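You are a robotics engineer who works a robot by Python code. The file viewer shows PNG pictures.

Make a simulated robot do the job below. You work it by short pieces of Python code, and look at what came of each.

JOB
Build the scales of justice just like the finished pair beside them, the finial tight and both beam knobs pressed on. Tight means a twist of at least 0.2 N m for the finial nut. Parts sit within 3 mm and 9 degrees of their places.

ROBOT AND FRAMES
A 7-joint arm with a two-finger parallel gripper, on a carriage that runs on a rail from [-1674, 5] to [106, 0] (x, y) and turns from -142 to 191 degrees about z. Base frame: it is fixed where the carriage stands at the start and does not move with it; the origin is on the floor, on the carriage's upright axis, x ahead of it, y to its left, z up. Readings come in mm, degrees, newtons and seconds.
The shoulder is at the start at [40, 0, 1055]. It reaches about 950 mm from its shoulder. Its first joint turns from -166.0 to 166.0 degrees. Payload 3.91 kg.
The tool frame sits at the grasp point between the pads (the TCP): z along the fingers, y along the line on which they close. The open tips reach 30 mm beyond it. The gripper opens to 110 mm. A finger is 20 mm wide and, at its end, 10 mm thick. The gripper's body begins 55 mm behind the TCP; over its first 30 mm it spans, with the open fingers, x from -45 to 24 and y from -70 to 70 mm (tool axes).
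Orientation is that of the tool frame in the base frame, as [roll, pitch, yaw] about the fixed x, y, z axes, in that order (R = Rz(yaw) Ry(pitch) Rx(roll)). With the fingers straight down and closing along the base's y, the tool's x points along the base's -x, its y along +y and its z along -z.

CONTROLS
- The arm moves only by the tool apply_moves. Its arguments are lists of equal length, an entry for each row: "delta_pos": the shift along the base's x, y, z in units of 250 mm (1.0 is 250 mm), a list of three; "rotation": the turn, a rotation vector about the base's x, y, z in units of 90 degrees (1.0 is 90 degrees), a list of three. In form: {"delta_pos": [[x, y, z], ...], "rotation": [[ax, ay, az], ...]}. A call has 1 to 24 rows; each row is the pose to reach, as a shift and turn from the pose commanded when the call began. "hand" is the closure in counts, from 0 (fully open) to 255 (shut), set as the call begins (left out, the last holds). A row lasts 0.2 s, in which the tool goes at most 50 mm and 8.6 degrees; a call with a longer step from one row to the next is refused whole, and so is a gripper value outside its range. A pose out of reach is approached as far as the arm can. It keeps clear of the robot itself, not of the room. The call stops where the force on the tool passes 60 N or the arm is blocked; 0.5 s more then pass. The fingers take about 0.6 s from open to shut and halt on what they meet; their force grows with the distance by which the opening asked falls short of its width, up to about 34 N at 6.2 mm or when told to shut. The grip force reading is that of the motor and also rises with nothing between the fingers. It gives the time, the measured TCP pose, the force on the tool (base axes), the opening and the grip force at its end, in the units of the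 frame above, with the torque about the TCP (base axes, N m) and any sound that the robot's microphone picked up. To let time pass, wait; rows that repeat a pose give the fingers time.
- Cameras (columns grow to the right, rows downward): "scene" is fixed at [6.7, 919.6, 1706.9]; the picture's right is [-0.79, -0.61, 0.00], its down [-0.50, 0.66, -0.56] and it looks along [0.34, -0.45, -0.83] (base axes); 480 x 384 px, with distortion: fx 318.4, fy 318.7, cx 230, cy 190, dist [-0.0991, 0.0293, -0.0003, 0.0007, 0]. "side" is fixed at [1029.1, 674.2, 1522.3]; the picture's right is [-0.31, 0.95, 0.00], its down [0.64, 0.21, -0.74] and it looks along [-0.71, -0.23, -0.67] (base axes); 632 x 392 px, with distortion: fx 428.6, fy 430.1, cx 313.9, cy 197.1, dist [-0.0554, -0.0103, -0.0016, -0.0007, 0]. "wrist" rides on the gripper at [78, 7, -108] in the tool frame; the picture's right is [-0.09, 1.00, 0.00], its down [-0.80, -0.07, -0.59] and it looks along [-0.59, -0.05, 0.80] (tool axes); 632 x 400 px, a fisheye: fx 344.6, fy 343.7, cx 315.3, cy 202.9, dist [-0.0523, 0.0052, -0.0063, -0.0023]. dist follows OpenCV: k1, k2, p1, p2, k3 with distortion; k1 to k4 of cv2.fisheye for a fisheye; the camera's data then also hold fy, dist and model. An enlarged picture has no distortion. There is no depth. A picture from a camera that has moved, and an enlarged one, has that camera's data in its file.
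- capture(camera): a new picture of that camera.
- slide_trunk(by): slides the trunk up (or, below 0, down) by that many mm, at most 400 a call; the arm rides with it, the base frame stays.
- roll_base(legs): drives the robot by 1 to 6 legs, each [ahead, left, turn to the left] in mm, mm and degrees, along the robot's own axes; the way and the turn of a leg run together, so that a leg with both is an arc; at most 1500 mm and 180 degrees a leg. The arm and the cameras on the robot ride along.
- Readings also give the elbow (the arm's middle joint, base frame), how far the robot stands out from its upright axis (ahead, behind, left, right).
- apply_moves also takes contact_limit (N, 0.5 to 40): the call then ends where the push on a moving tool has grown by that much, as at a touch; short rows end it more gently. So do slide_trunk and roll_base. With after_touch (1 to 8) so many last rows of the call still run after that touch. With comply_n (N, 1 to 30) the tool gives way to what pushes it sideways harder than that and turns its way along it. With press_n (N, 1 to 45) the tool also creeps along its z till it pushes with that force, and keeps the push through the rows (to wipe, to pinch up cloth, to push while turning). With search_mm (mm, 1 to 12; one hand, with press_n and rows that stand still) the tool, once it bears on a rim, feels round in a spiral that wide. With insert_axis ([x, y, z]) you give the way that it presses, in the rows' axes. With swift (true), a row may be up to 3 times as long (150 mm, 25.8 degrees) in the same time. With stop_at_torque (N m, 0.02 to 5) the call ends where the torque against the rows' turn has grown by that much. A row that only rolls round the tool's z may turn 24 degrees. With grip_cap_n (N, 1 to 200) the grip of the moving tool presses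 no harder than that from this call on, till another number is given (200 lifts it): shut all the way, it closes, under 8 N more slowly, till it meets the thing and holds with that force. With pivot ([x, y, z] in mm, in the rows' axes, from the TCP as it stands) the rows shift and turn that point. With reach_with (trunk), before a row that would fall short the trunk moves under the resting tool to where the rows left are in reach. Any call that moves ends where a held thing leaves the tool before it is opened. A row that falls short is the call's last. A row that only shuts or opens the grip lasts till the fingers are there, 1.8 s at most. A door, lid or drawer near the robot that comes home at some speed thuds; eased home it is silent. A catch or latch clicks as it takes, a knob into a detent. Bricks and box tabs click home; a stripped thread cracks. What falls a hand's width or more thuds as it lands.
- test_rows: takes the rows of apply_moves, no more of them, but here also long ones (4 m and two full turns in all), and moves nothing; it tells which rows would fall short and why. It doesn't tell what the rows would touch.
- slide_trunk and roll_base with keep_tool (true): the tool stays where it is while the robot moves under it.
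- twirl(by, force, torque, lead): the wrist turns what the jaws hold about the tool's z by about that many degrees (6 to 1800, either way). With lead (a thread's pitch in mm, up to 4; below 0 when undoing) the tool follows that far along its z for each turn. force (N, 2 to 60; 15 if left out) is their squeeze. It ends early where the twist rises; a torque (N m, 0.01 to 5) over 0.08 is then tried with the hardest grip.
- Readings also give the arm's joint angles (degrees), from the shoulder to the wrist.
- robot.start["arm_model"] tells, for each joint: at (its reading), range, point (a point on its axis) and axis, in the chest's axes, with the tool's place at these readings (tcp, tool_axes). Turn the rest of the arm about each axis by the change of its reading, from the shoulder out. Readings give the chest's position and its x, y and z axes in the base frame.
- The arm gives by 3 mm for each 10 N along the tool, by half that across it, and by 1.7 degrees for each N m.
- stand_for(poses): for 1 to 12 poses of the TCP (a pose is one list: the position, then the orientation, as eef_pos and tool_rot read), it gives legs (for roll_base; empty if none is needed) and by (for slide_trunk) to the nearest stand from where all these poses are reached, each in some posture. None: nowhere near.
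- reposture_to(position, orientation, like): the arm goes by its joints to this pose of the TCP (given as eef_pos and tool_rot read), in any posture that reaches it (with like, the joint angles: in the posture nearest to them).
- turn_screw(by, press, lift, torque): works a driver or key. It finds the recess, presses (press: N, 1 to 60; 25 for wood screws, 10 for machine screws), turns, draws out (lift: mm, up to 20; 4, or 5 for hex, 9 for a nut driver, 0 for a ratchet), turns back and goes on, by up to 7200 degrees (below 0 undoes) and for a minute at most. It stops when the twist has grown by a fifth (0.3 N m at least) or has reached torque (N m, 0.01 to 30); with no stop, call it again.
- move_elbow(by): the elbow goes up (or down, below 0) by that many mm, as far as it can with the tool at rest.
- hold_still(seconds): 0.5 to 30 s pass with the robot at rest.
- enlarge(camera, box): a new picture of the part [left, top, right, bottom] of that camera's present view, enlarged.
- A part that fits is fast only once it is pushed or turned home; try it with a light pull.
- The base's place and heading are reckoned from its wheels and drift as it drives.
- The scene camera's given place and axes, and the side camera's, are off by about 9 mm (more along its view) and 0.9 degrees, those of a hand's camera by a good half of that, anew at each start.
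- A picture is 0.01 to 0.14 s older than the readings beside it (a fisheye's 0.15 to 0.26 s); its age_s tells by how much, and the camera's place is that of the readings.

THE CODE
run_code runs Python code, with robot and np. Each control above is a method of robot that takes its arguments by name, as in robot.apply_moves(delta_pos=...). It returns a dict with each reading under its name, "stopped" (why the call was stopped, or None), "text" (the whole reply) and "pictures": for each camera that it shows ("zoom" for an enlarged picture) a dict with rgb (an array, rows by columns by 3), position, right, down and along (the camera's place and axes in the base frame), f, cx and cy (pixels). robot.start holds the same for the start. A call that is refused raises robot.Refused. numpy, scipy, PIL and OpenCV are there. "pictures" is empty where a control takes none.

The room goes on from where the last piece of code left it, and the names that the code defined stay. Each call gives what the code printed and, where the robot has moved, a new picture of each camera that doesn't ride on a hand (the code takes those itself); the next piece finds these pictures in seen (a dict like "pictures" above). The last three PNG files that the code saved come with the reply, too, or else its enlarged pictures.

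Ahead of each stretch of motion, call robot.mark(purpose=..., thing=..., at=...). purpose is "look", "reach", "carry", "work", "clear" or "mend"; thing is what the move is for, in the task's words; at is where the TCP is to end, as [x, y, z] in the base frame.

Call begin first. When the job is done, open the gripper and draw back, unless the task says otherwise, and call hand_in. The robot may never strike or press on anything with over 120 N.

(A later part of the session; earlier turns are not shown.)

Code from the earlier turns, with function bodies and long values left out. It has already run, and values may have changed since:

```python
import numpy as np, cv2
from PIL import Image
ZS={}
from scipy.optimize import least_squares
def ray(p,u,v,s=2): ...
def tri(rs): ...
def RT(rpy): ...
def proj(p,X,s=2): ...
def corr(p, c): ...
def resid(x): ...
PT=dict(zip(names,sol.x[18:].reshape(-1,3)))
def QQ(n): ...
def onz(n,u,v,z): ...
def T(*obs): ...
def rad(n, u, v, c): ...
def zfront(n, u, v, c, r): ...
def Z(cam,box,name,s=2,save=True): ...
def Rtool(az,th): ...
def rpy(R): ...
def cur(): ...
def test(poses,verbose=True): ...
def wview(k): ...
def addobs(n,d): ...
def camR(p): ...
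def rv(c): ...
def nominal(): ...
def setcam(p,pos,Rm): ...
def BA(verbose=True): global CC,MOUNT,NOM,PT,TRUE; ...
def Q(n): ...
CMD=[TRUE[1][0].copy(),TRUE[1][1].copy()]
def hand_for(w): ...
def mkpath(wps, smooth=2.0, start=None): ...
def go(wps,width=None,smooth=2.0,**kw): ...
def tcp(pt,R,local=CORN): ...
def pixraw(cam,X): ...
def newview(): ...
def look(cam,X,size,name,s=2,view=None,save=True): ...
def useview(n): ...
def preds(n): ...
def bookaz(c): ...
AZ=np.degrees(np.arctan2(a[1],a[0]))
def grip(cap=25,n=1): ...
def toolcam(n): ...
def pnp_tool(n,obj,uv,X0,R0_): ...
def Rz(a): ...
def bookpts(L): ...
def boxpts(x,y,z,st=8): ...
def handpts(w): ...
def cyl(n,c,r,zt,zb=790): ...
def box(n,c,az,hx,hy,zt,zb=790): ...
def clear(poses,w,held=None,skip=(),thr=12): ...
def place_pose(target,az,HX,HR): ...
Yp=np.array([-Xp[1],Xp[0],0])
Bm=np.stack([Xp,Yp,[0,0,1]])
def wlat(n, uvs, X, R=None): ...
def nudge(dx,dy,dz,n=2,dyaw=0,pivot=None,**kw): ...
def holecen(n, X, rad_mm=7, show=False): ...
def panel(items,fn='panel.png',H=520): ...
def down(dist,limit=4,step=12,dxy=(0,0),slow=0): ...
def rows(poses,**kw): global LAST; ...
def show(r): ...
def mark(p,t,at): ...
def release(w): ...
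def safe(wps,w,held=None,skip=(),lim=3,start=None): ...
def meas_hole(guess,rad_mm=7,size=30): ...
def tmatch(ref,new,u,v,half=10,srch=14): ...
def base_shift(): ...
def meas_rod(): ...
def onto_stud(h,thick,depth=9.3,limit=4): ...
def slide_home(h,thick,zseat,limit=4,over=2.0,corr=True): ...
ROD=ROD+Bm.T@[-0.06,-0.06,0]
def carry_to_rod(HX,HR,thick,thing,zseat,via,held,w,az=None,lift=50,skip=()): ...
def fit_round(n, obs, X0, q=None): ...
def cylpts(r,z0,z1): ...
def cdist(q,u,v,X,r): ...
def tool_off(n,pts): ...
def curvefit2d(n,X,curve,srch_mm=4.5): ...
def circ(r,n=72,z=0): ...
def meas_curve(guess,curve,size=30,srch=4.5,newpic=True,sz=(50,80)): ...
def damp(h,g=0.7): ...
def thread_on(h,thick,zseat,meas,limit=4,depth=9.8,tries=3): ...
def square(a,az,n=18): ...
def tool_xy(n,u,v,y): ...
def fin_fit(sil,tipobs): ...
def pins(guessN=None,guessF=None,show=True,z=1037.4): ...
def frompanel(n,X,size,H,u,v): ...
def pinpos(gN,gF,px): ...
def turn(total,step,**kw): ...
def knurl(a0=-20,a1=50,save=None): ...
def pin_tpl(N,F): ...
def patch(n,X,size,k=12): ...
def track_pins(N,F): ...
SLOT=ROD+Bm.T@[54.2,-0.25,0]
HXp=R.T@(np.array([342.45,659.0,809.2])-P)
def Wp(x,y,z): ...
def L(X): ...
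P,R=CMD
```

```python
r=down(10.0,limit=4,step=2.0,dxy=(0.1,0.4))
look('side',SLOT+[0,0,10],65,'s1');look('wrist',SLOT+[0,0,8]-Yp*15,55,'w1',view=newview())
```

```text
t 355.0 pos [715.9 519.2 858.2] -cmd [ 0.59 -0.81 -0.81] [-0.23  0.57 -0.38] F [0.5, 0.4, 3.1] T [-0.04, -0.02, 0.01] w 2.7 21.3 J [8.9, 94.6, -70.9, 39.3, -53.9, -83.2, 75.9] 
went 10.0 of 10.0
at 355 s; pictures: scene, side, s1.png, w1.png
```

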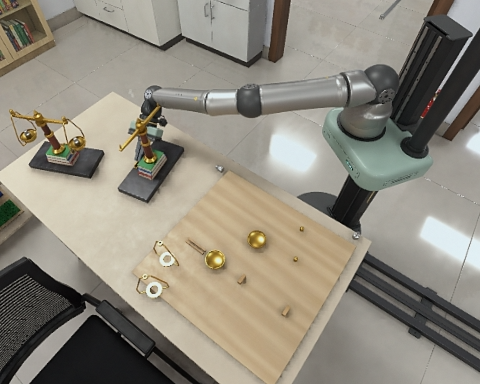

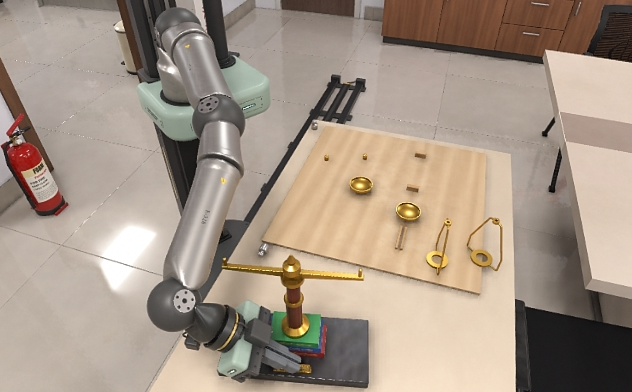

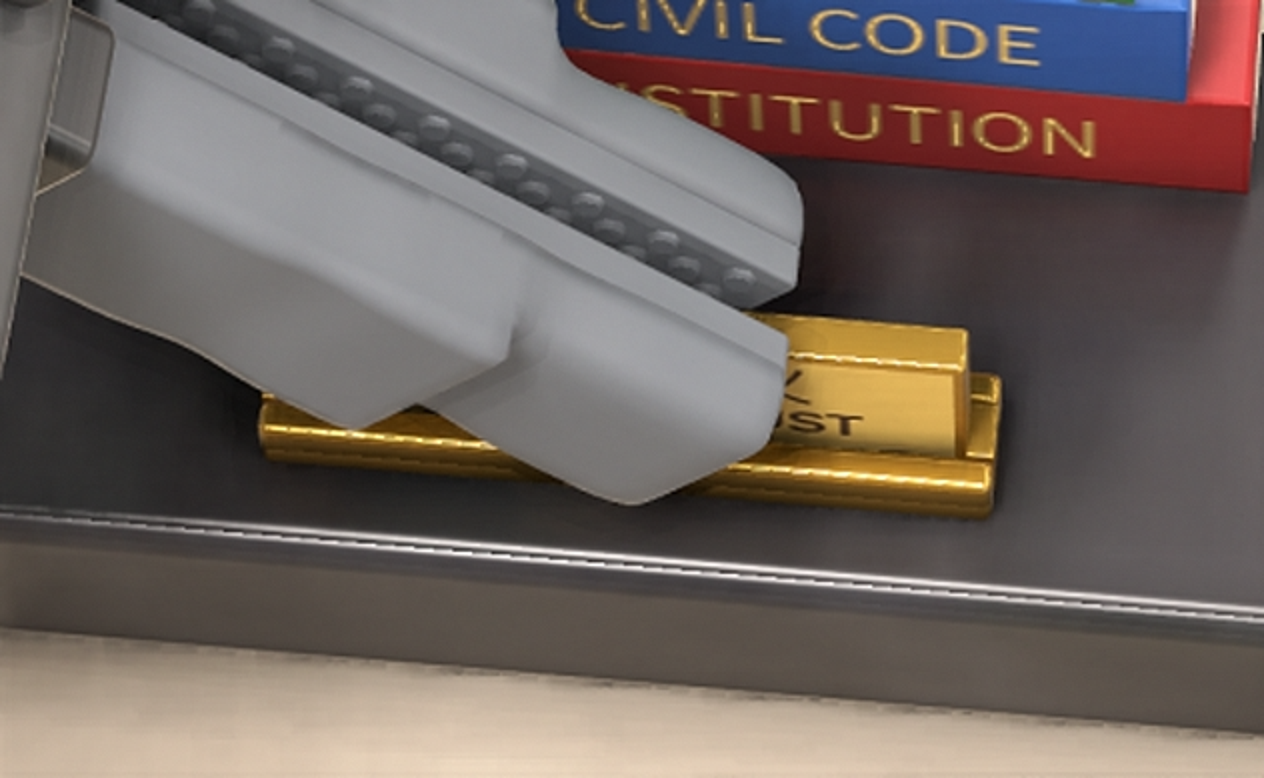

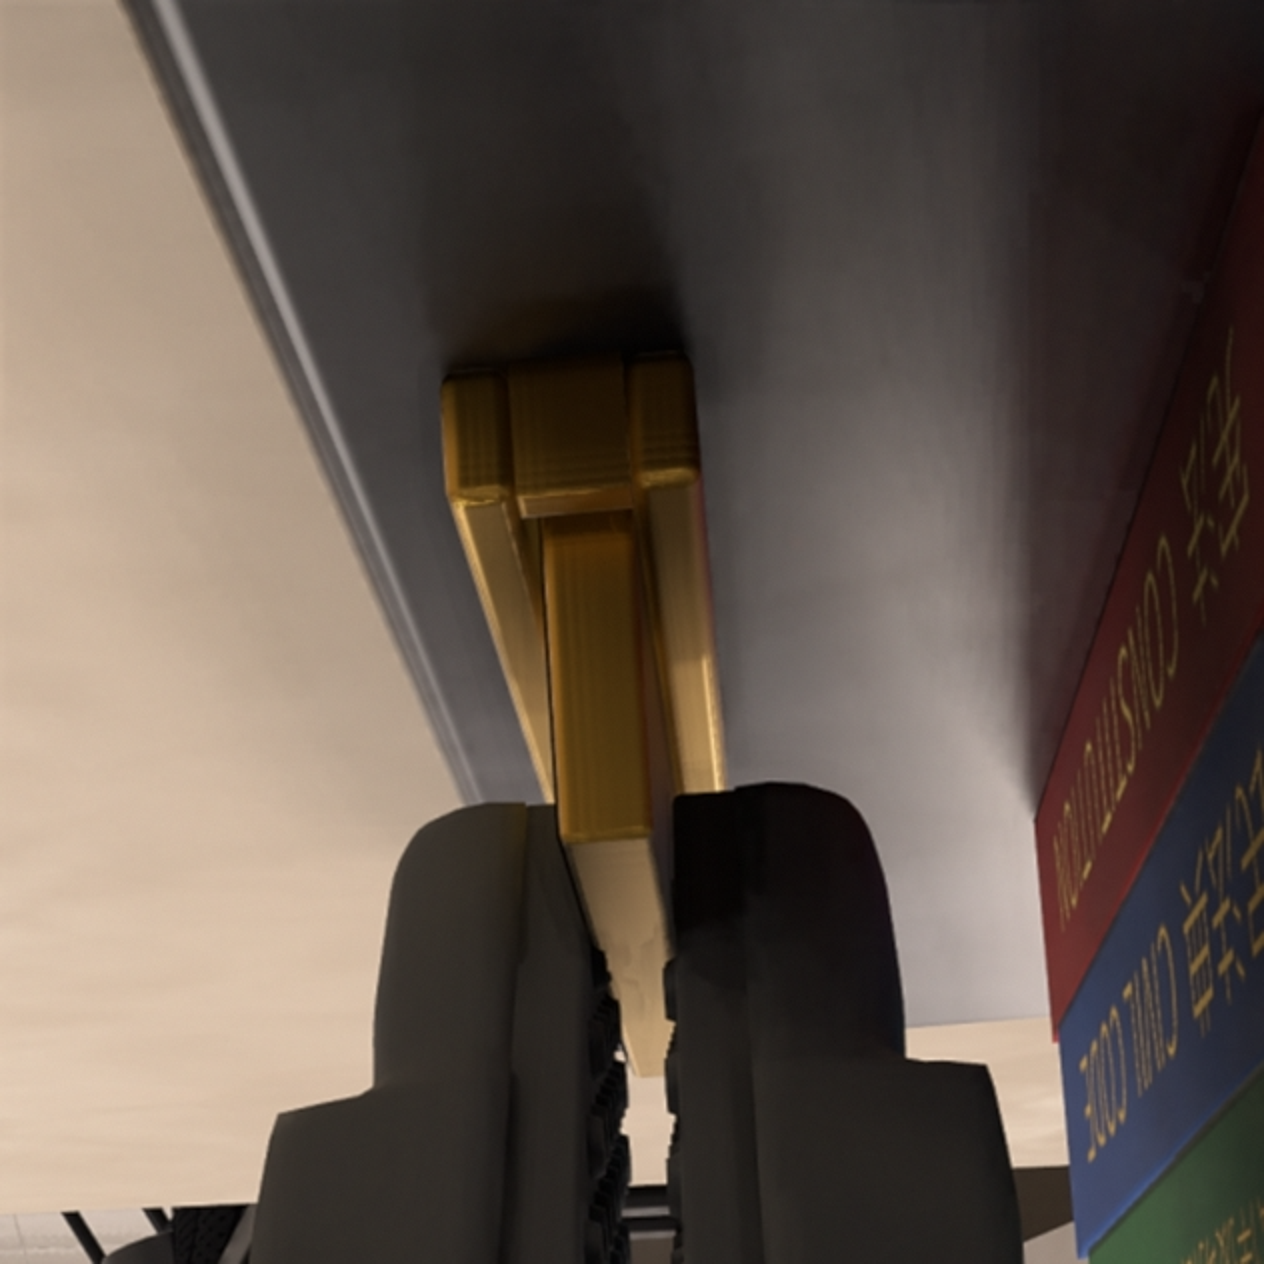

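```python
look('side',[383,744,865],150,'h1s');look('scene',[383,744,865],140,'h1c');look('side',[265,661,820],70,'p2s')
```

```text
at 355 s; pictures: h1s.png, h1c.png, p2s.png
```

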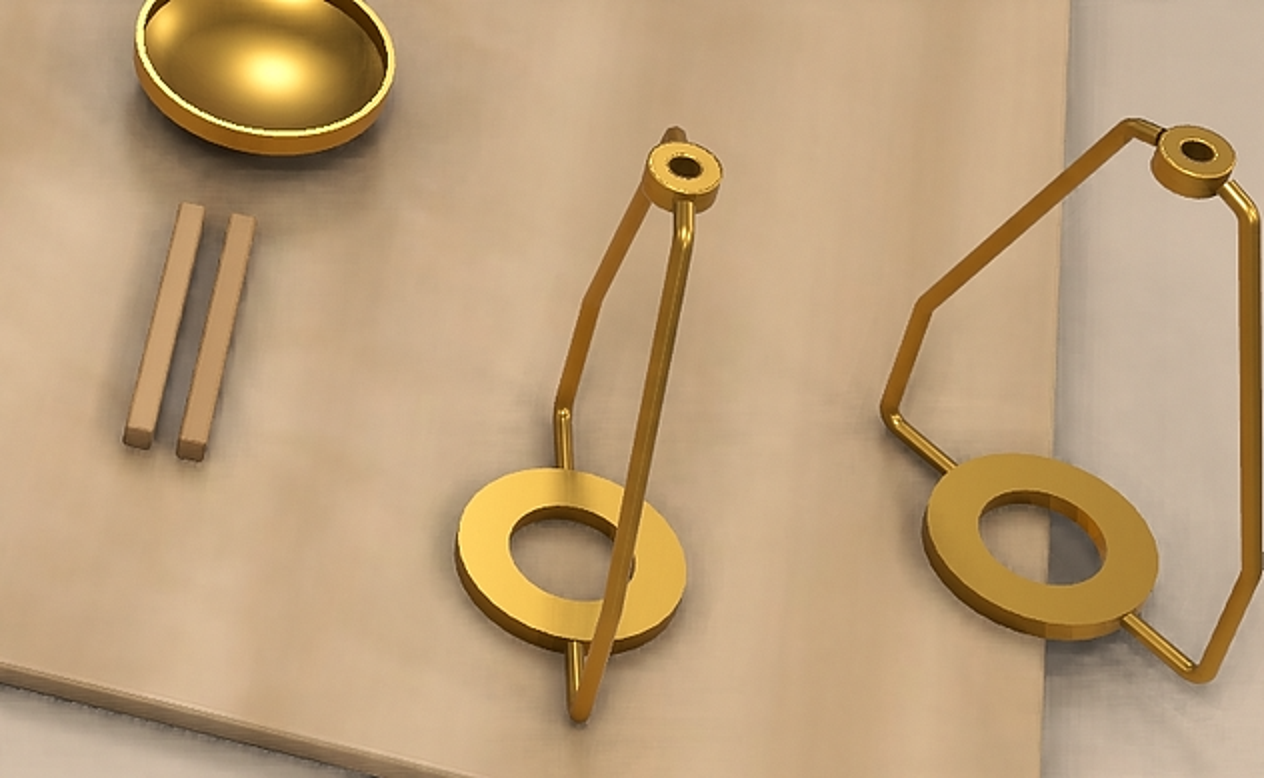

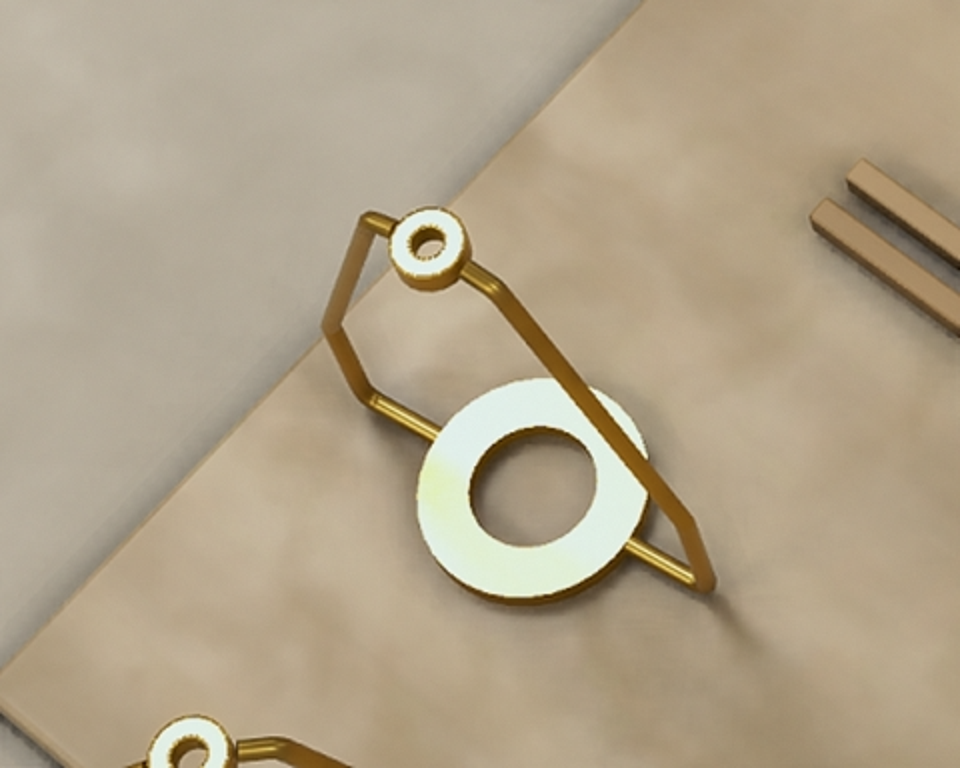

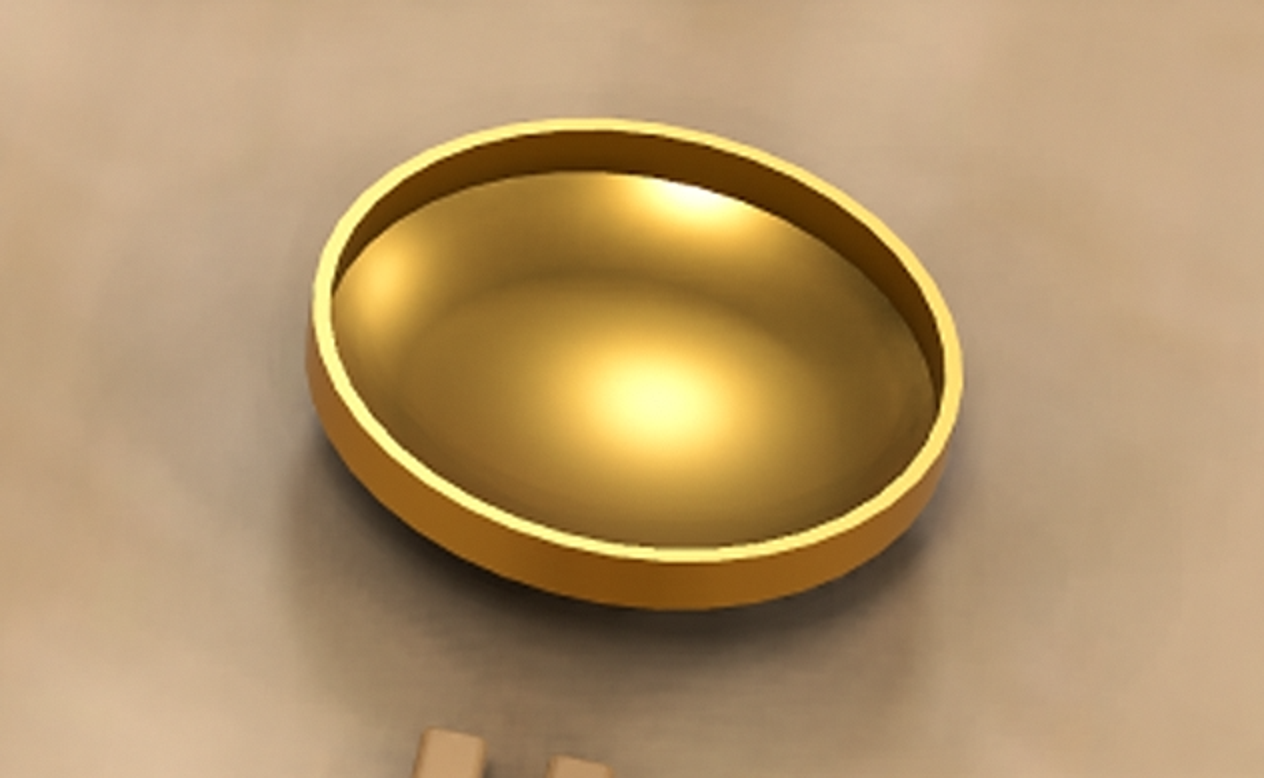

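```python
ims=[]
def mc(g,r,size,srch=2.0,sz=(70,85)):
    h,e=meas_curve(np.array(g,float),circ(r),size,srch,sz=sz);print(np.round(h,2),e);ims.append(np.array(Image.open('panel.png')));return h
PAN2=mc(PT['pan2'],28.6,70,1.2,(80,90));PAN1=mc(PT['pan1'],28.6,70,1.2,(80,90))
H1R=mc(PT['h1ring'],12.3,55,1.5);H1T=mc(PT['h1top'],7.0,30,1.2)
Image.fromarray(np.vstack([np.hstack(ims[:2]),np.hstack(ims[2:4])])).save('panel.png')
a,e=T(('h1s',579,712),('h1c',369,396));b,e2=T(('h1s',563,412),('h1c',706,582));print(a,e,b,e2,np.linalg.norm(a-b),np.degrees(np.arctan2(*(a-b)[1::-1])))
```

```text
[265.04 661.73 826.53] [0.0, 0.0]
[202.76 533.88 825.75] [0.2, 0.2]
[382.79 743.44 813.61] [0.3, 0.3]
[382.81 743.56 925.79] [0.2, 0.2]
[422.85 749.19 812.52] [0.2, 0.2] [342.61 737.89 811.98] [0.2, 0.2] 81.03716108307816 8.014133911270632
at 355 s; pictures: panel.png
```

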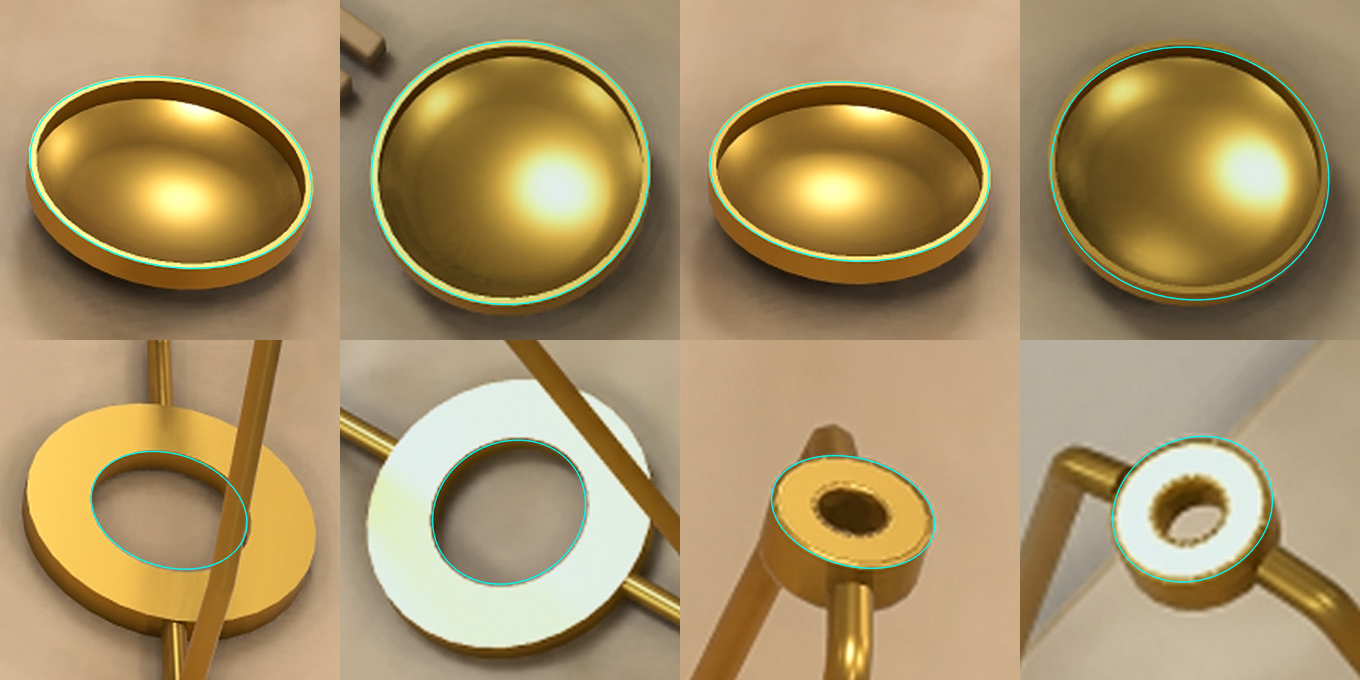

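```python
from scipy.spatial import cKDTree
def hanger_pts(top,az):
    prof=[(7,-2.6),(14,-2.6),(40.5,-80),(40.5,-114.3),(22,-114.3)];ps=[]
    for s in(1,-1):
        for a,b in zip(prof[:-1],prof[1:]):
            n=int(np.hypot(a[0]-b[0],a[1]-b[1])/1.5)+2
            for u in np.linspace(0,1,n): ps.append([s*(a[0]+u*(b[0]-a[0])),0,a[1]+u*(b[1]-a[1])])
    ps=np.vstack([ps,circ(5,16,-2.5),circ(20.5,60,-114.3)])
    return np.array(top)+ps@Rz(az).T
def handdense(w):
    ps=[boxpts((-10,10),(s*w/2,s*(w/2+10)),(10,30),2) for s in(1,-1)]+[boxpts((-10,10),(s*w/2,s*(w/2+15)),(-55,10),3) for s in(1,-1)]
    ps+=[boxpts((-24,24),(-70,70),(-100,-55),3),boxpts((-45,-24),(-22,22),(-100,-55),3),boxpts((40,102),(-14,28),(-140,-98),4)]
    return np.vstack(ps+[handpts(w)])
def wireclear(poses,w,pts,held=None):
    H=handdense(w)
    if held is not None: H=np.vstack([H,held])
    tr=cKDTree(H);best=(1e9,)
    for i,(P,R) in enumerate(poses):
        d,j=tr.query((pts-P)@R);k=d.argmin()
        if d[k]<best[0]: best=(round(d[k]-2,1),i,H[j[k]].round().tolist(),pts[k].round().tolist())
    print('wire clearance',best);return best[0]
H1W=hanger_pts(H1T,8.0)
Rq=Rtool(8,45);yq=Rq[:,1].copy()
Pq=tcp(PAN2-27.85*yq+[0,0,-4.6],Rq);Pq2=Pq+np.r_[(H1R-PAN2)[:2],0.8]
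print(Pq,Pq2)
box('nameplate',SLOT,AZ,29,2,842.2)
P0=CMD[0].copy()
wpsA=[(P0+[0,0,24]-Yp*10,None,20),(Wp(58,-100,895),None,35),(Wp(15,-155,905),Rtool(85,47),45),(np.array([450,480,925.]),Rtool(40,45),48),(Pq+[10,-15,60],Rq,48),(Pq+[0,0,16],Rq,25)]
print(safe(wpsA,14,skip=('nameplate','slot')))
wpsB=[(Pq+[0,0,16],None,15),(Pq2-yq*55+[0,0,14],None,35),(Pq2+[0,0,9],None,20)]
heldq=(np.vstack([cylpts(28.7,-5.7,0),cylpts(11.5,-17.2,-12),cylpts(21,-11,-8)])+PAN2-Pq)@Rq
print(safe(wpsB,2,heldq,skip=('pan2','h1'),start=(Pq,Rq)))
wireclear(mkpath(wpsB,start=(Pq,Rq))+[(Pq2,Rq)],14,H1W);wireclear(mkpath(wpsB,start=(Pq,Rq)),2,H1W,heldq)
test([(w[0],w[1] if w[1] is not None else CMD[1]) for w in wpsA]+[(Pq,Rq),(Pq2,Rq)])
```

```text
[254.91 632.18 850.21] [372.66 713.89 851.01]
clearance {'pan2': (10.9, 20, [10.0, 7.0, 30.0]), 'books': (4.5, 0, [-10.0, 22.0, 10.0]), 'stack': (9.2, 0, [-10.0, 22.0, 10.0])} of 21
True
clearance {'holder': (9.8, 3, [26.0, 22.0, 32.0])} of 10
True
wire clearance (np.float64(4.0), 9, [3.0, 22.0, -21.0], [352.0, 739.0, 873.0])
wire clearance (np.float64(7.3), 7, [27.0, 29.0, 31.0], [373.0, 725.0, 811.0])
every row is in reach
at 355 s; pictures: scene, side
```

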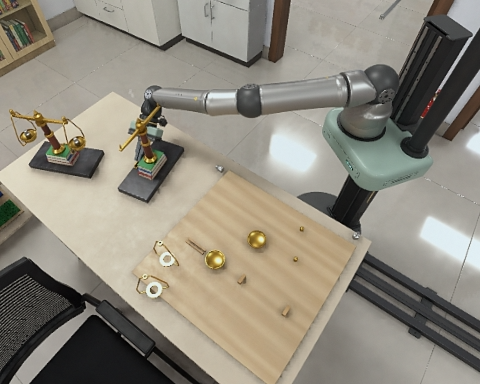

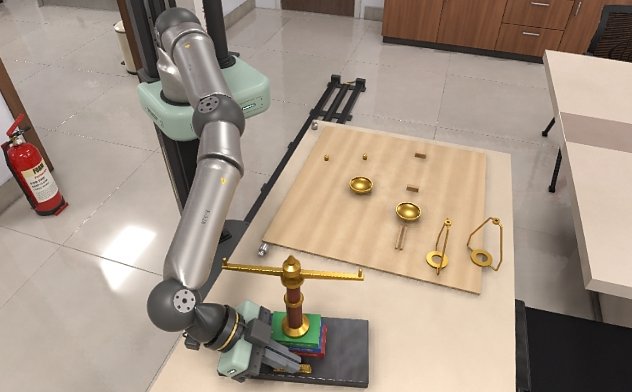

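```python
mark('clear','nameplate',wpsA[0][0])
release(12)
mark('reach','pan',Pq)
r=go(wpsA)
look('wrist',PAN2-27.85*yq+[0,0,3],75,'w1',view=newview())
look('side',PAN2-20*yq+[0,0,10],75,'s1');look('scene',PAN2-20*yq+[0,0,10],100,'s2')
```

```text
t 355.6 pos [716.4 519.5 858.2] -cmd [ 1.09 -0.51 -0.81] [-0.25  0.63 -0.3 ] F [-0.5, 1.1, -0.3] T [-0.01, -0.02, -0.03] w 12.0 0.1 J [8.9, 94.6, -70.9, 39.3, -53.9, -83.2, 75.9] 
   >> ['mean force: [-0.03, 0.13, 1.13]']
t 360.4 pos [256.9 631.2 865.2] -cmd [ 1.99 -0.98 -1.01] [ 0.48  0.16 -0.31] F [-0.8, 0.7, 1.0] T [-0.01, 0.0, 0.01] w 12.0 0.2 J [-54.2, 63.6, -27.6, 86.5, -35.2, 37.2, 118.7]
at 360 s; pictures: scene, side, w1.png, s1.png, s2.png
```

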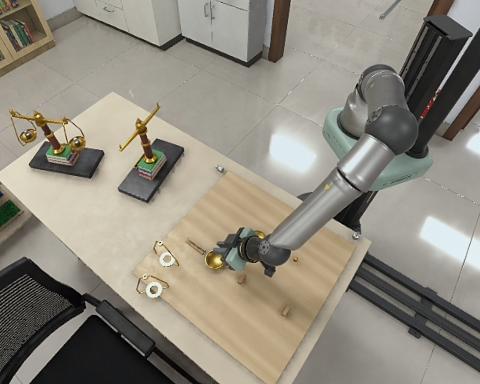

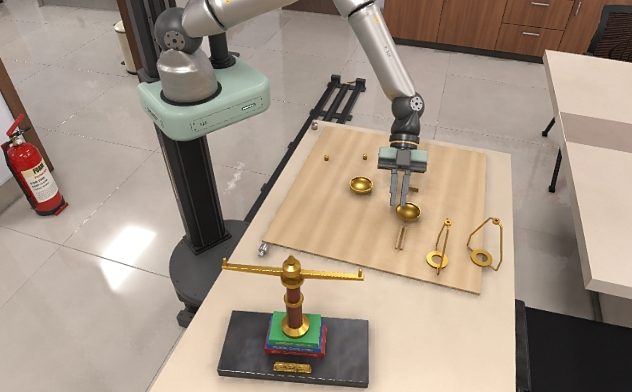

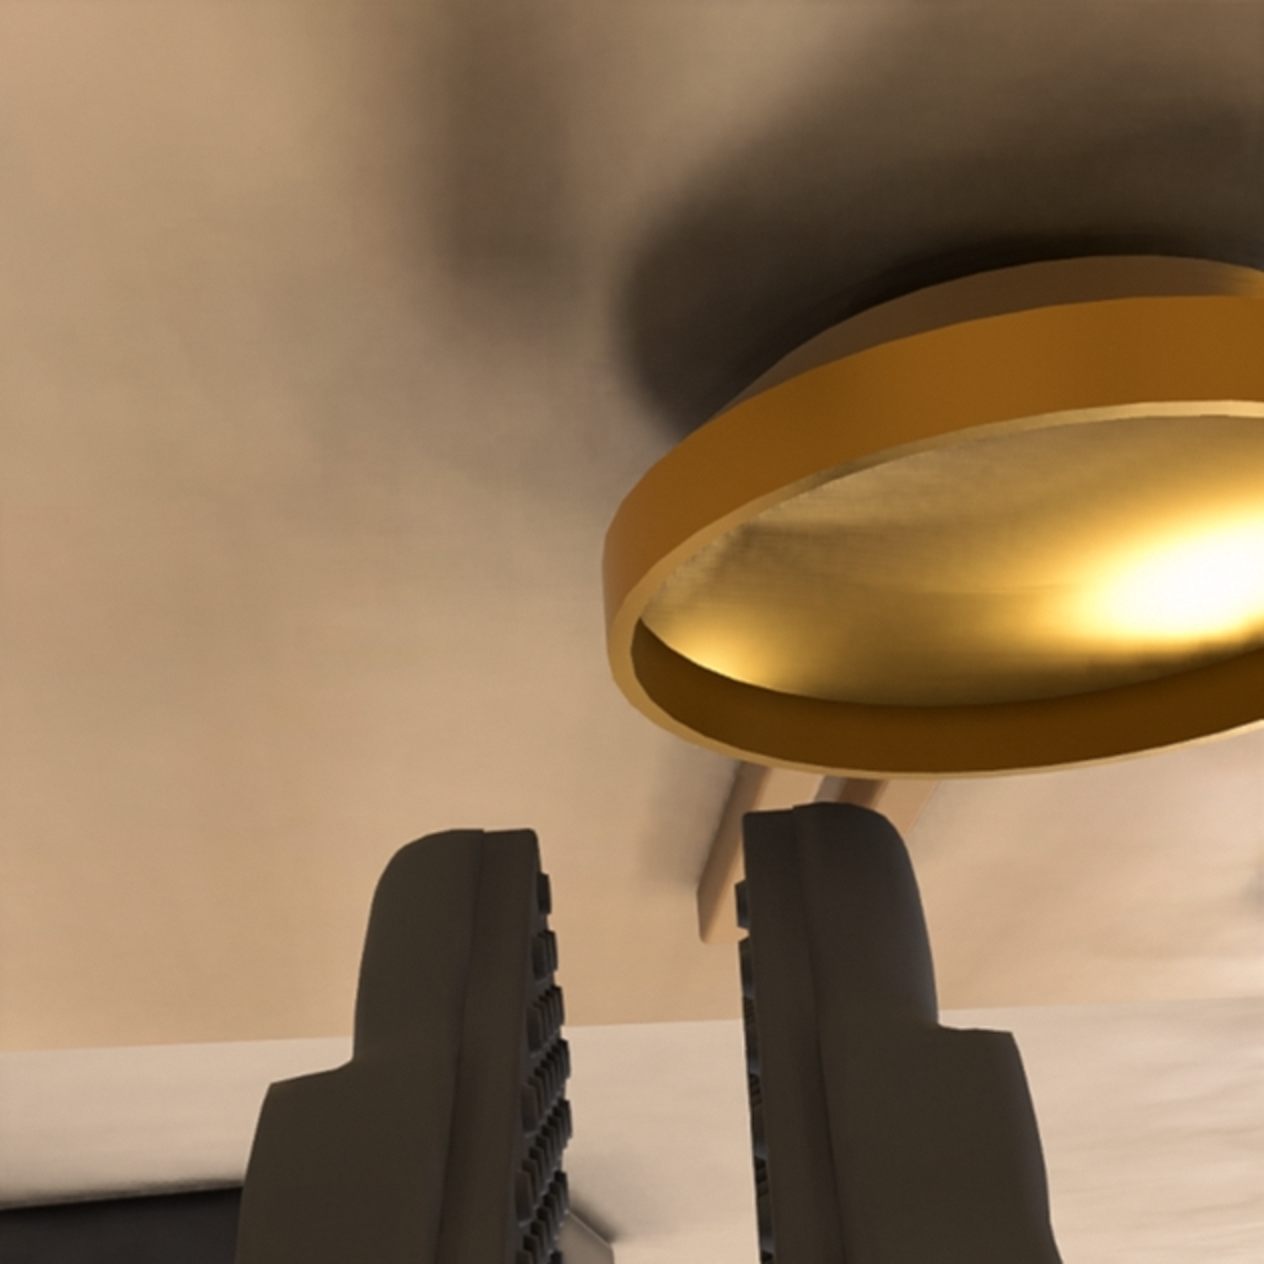

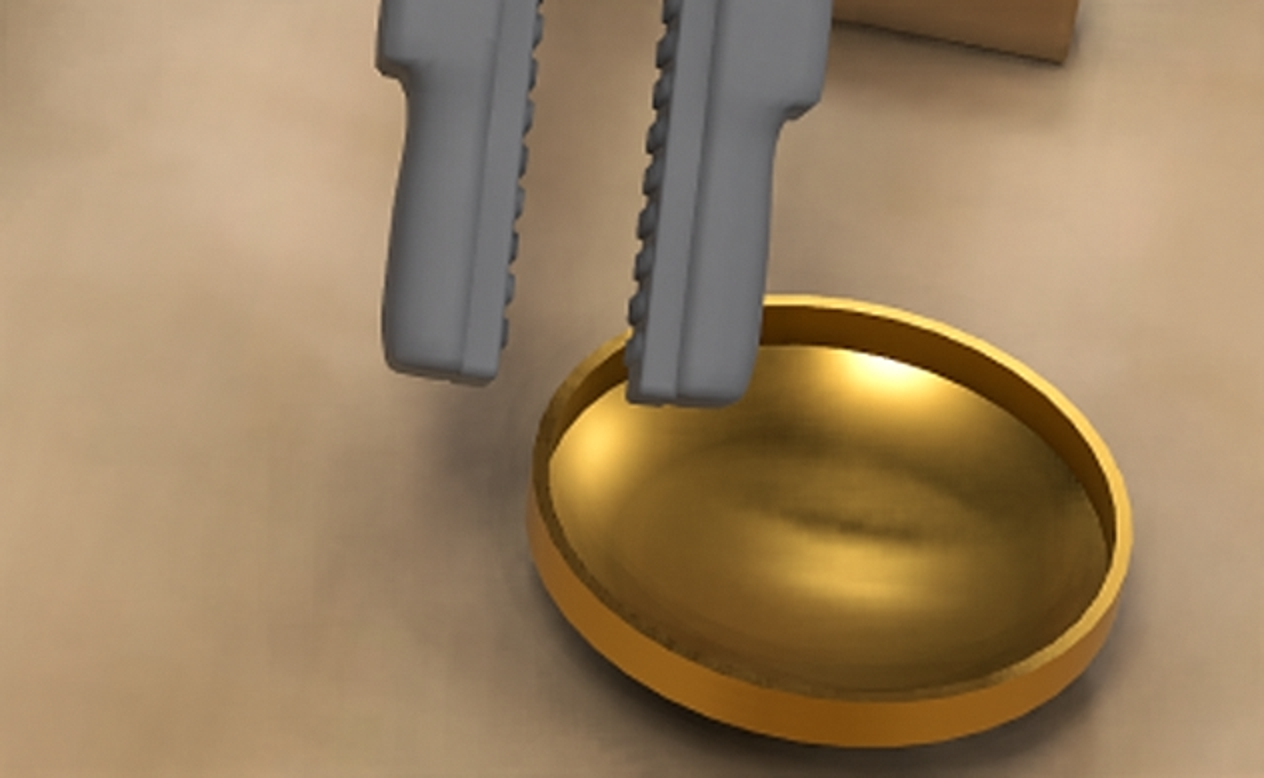

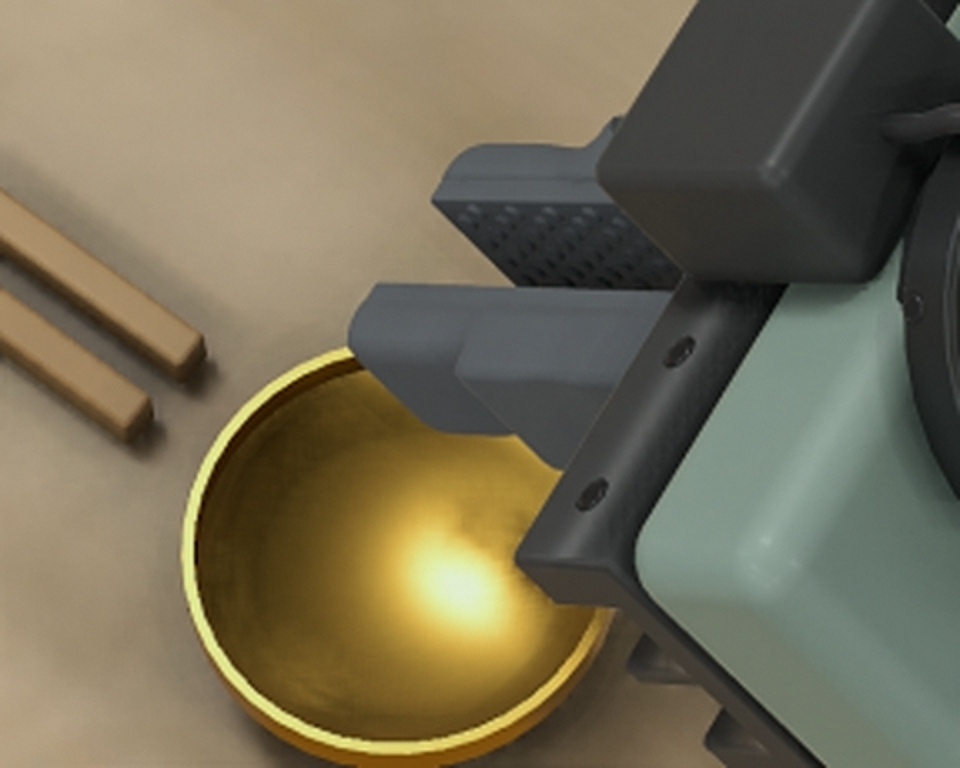

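```python
def fc_off(a1,b1,a2,b2,x=-10,n1='s1',n2='s2'):
    X1,e1=T((n1,*a1),(n2,*b1));X2,e2=T((n1,*a2),(n2,*b2));m=(X1+X2)/2;o=m-(CMD[0]+CMD[1]@[x,0,30])
    print('gap',np.linalg.norm(X1-X2).round(1),e1,e2,'true-CMD',o.round(2),'tool',(CMD[1].T@o).round(2));return o
o=fc_off((498,374),(432,201),(628,390),(379,284))
def overlay(n,curves,fn='ov.png'):
    im=cv2.resize(ZS[n]['rgb'],None,fx=2,fy=2,interpolation=cv2.INTER_CUBIC)
    for c in curves: cv2.polylines(im,[np.round(proj(Q(n),c,2)*16).astype(np.int32)],True,(0,255,255),1,cv2.LINE_AA,4)
    Image.fromarray(im).save(fn)
pts=[(1200,401),(1000,422),(800,484),(660,562),(608,650),(680,738),(800,771),(950,777),(1150,751)]
def wrist_circle(n,pts,C,r):
    def f(x):
        out=[]
        for u,v in pts:
            o_,d=ray(Q(n),u,v);o_=o_+x;c=C+circ(r,720);v_=c-o_;dist=np.linalg.norm(np.cross(v_,d),axis=1);k=dist.argmin()
            p=o_+d*(C[2]-o_[2])/d[2];out.append(dist[k]*np.sign(np.linalg.norm(p-C)-r))
        return out
    s=least_squares(f,np.zeros(3),diff_step=None,x_scale=1.0,method='lm');print('wrist true-CMD',s.x.round(2),np.round(s.fun,2));return s.x
wrist_circle('w1',pts,PAN2,28.7)
```

```text
gap 12.8 [0.2, 0.2] [0.4, 0.4] true-CMD [ 0.47 -0.5  -1.4 ] tool [ 0.71 -0.56  1.27]
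wrist true-CMD [-0.6   0.32 -0.67] [ 0.16  0.07 -0.22 -0.1   0.04  0.19  0.14 -0.05 -0.32]
at 360 s; pictures: none, as the robot has not moved
```

```python
CMD[0]=CMD[0]+[0.4,-0.3,-1.1]
r=go([(Pq,Rq,7)],smooth=1.0,contact_limit=3)
look('wrist',PAN2-20*yq+[0,0,-2],65,'w1',view=newview())
look('side',PAN2-20*yq+[0,0,0],70,'s1');look('scene',PAN2-15*yq+[0,0,0],90,'s2')
```

```text
t 361.5 pos [255.7 632.7 851.5] -cmd [0.79 0.52 1.29] [ 0.41  0.16 -0.28] F [0.2, -0.9, -0.1] T [0.02, 0.02, -0.03] w 12.0 0.0 J [-54.2, 65.4, -27.6, 85.7, -35.0, 36.6, 119.4]
at 361 s; pictures: scene, side, w1.png, s1.png, s2.png
```

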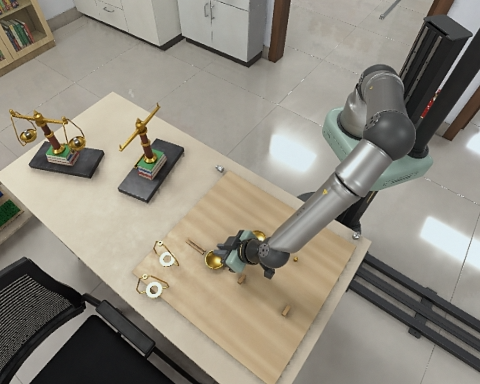

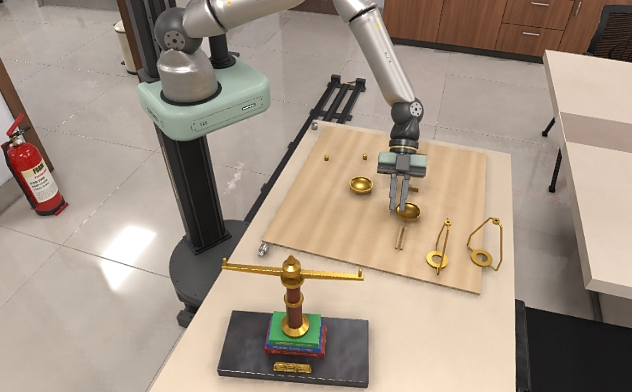

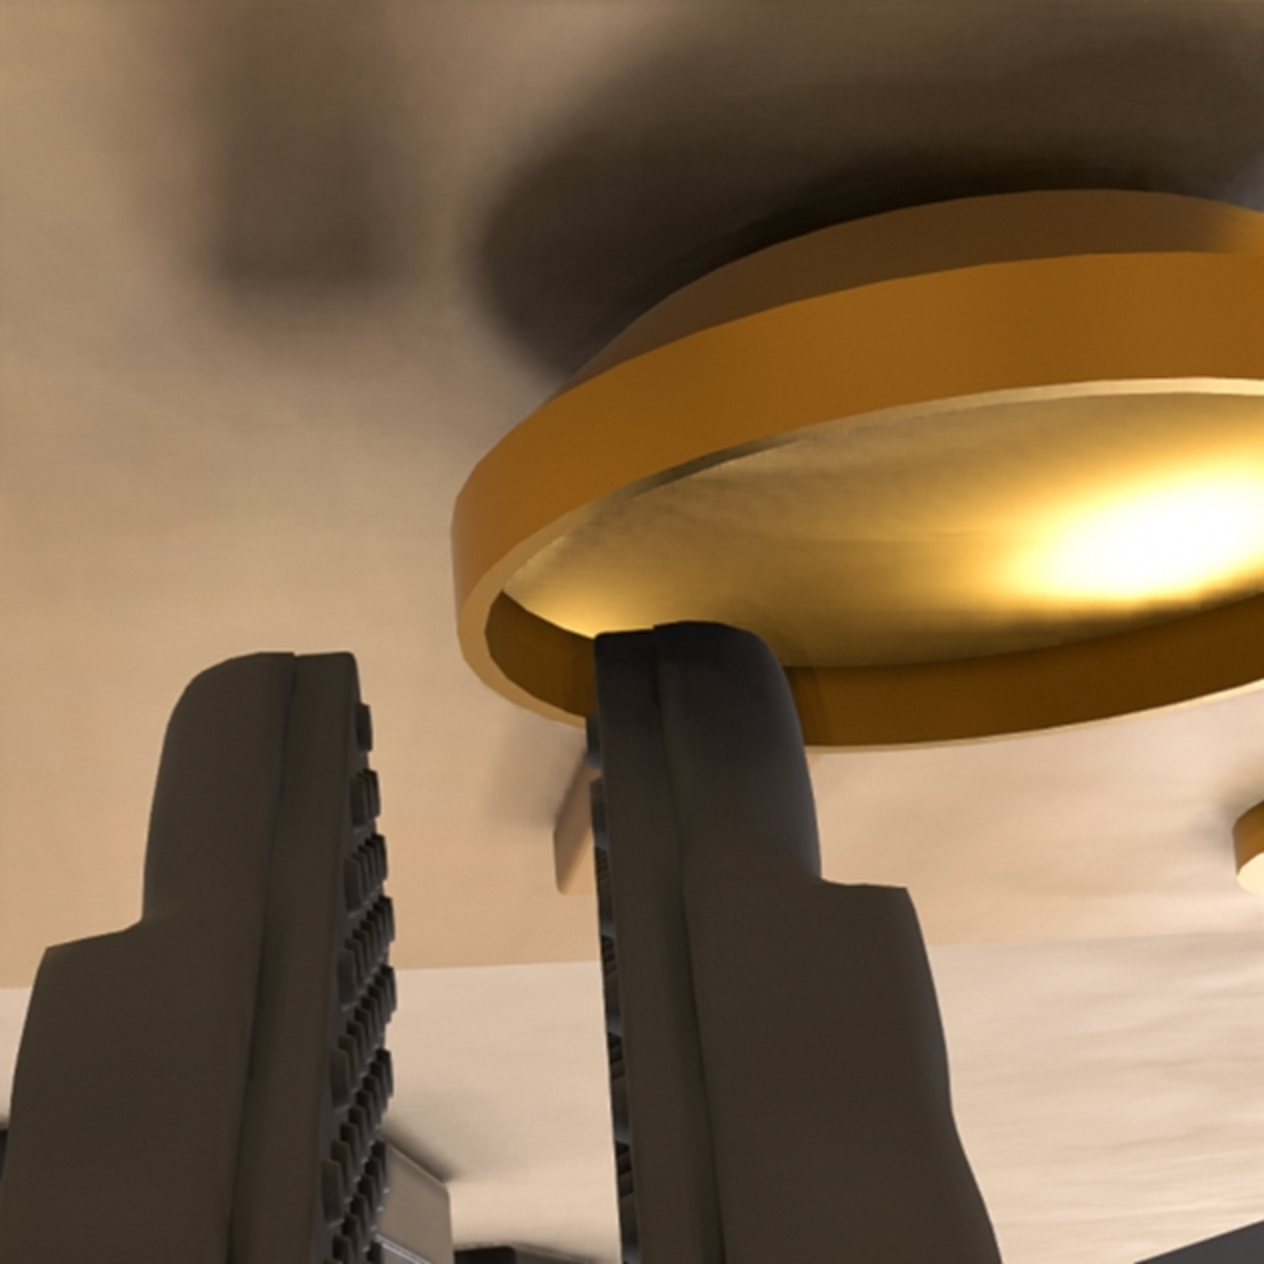

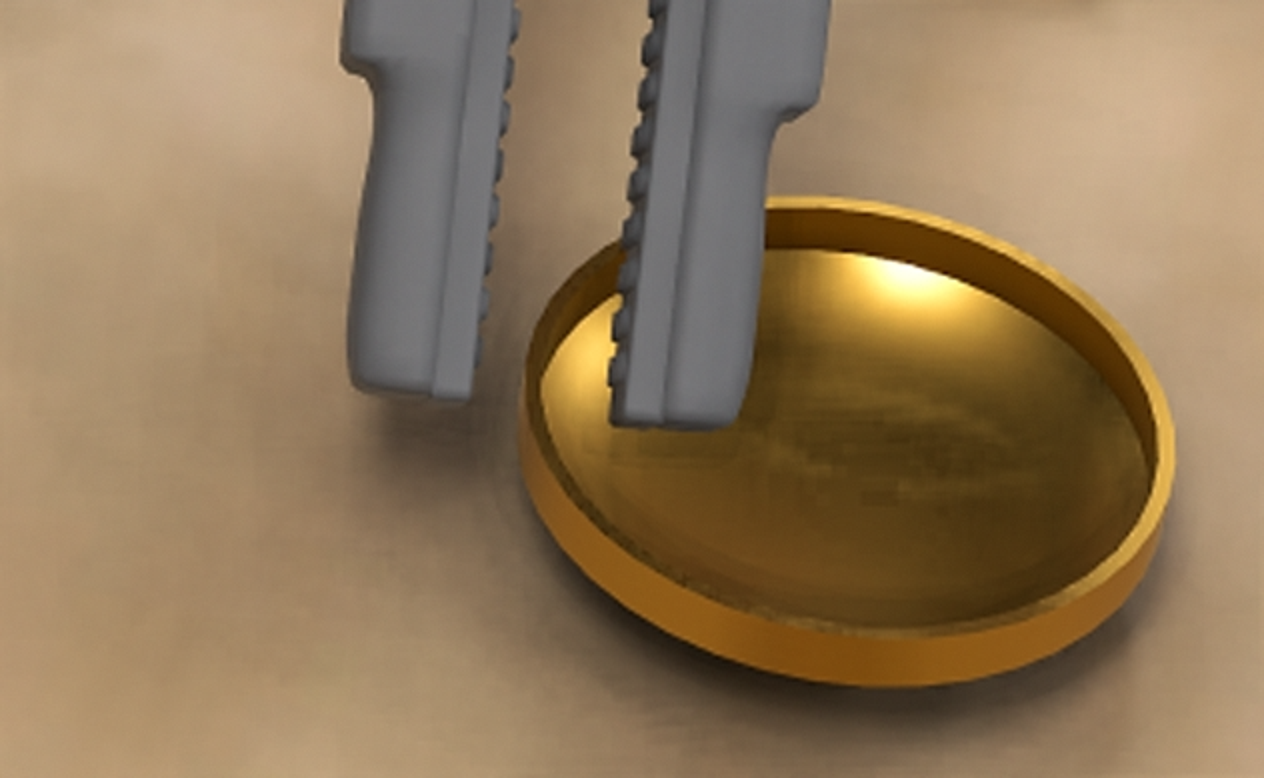

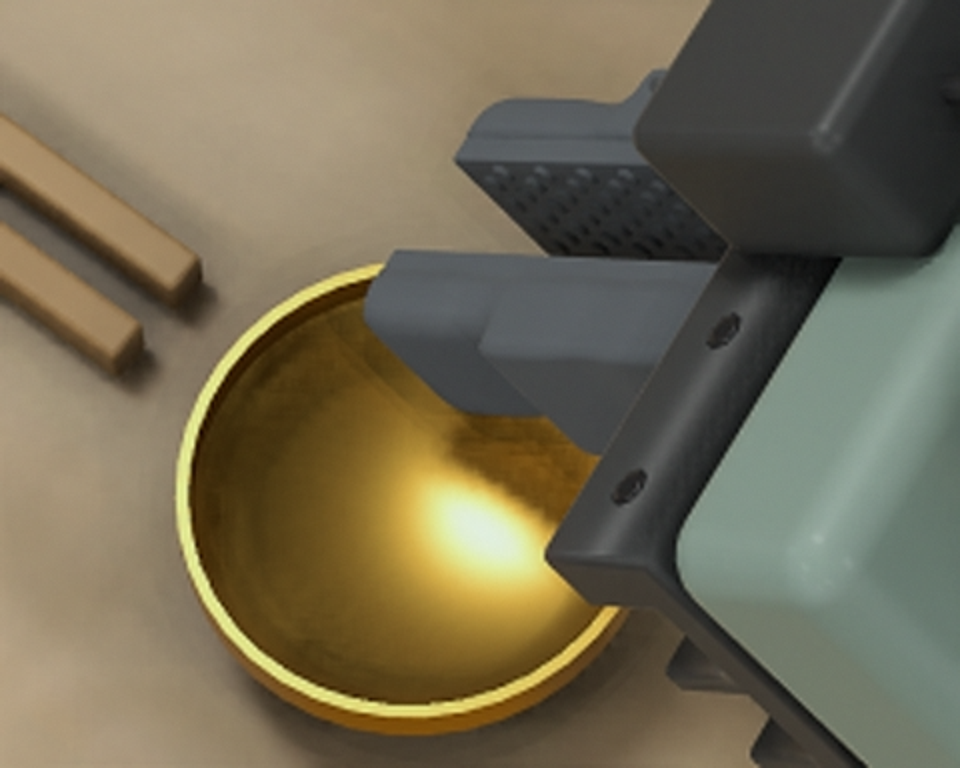

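```python
o=fc_off((472,391),(455,160),(611,410),(396,251))
pts=[(1200,378),(1000,390),(800,430),(600,501),(480,578),(457,635),(520,703),(850,753),(1000,742),(1200,704)]
wrist_circle('w1',pts,PAN2,28.7);print(ZS['w1'].get('age_s'))
P,R=CMD;print(proj(Q('w1'),P+R@[10,6,30]),proj(Q('w1'),P+R@[10,-6,30]))
```

```text
gap 12.8 [0.1, 0.1] [0.5, 0.5] true-CMD [ 0.3  -0.13  1.05] tool [-0.94 -0.17 -0.54]
wrist true-CMD [1.14 0.01 3.95] [ 0.1   0.1  -0.09 -0.2   0.07  0.12 -0.03  0.12  0.06 -0.15]
0.203
[[581.33 626.86]] [[365.44 643.28]]
at 361 s; pictures: none, as the robot has not moved
```

```python
CMD[0]=CMD[0]+[0.3,-0.1,1.3]
r=rows([(Pq,Rq)]*2)
look('wrist',PAN2-20*yq+[0,0,-2],65,'w1',view=newview())
look('side',PAN2-20*yq+[0,0,0],70,'s1');look('scene',PAN2-15*yq+[0,0,0],90,'s2')
```

```text
t 361.9 pos [256.2 632.3 848.1] -cmd [ 1.29  0.12 -2.11] [ 0.41  0.16 -0.28] F [-0.3, -0.1, -0.1] T [-0.01, 0.02, 0.0] w 12.0 0.1 J [-54.2, 65.6, -27.7, 85.6, -35.0, 36.5, 119.5]
at 362 s; pictures: scene, side, w1.png, s1.png, s2.png
```

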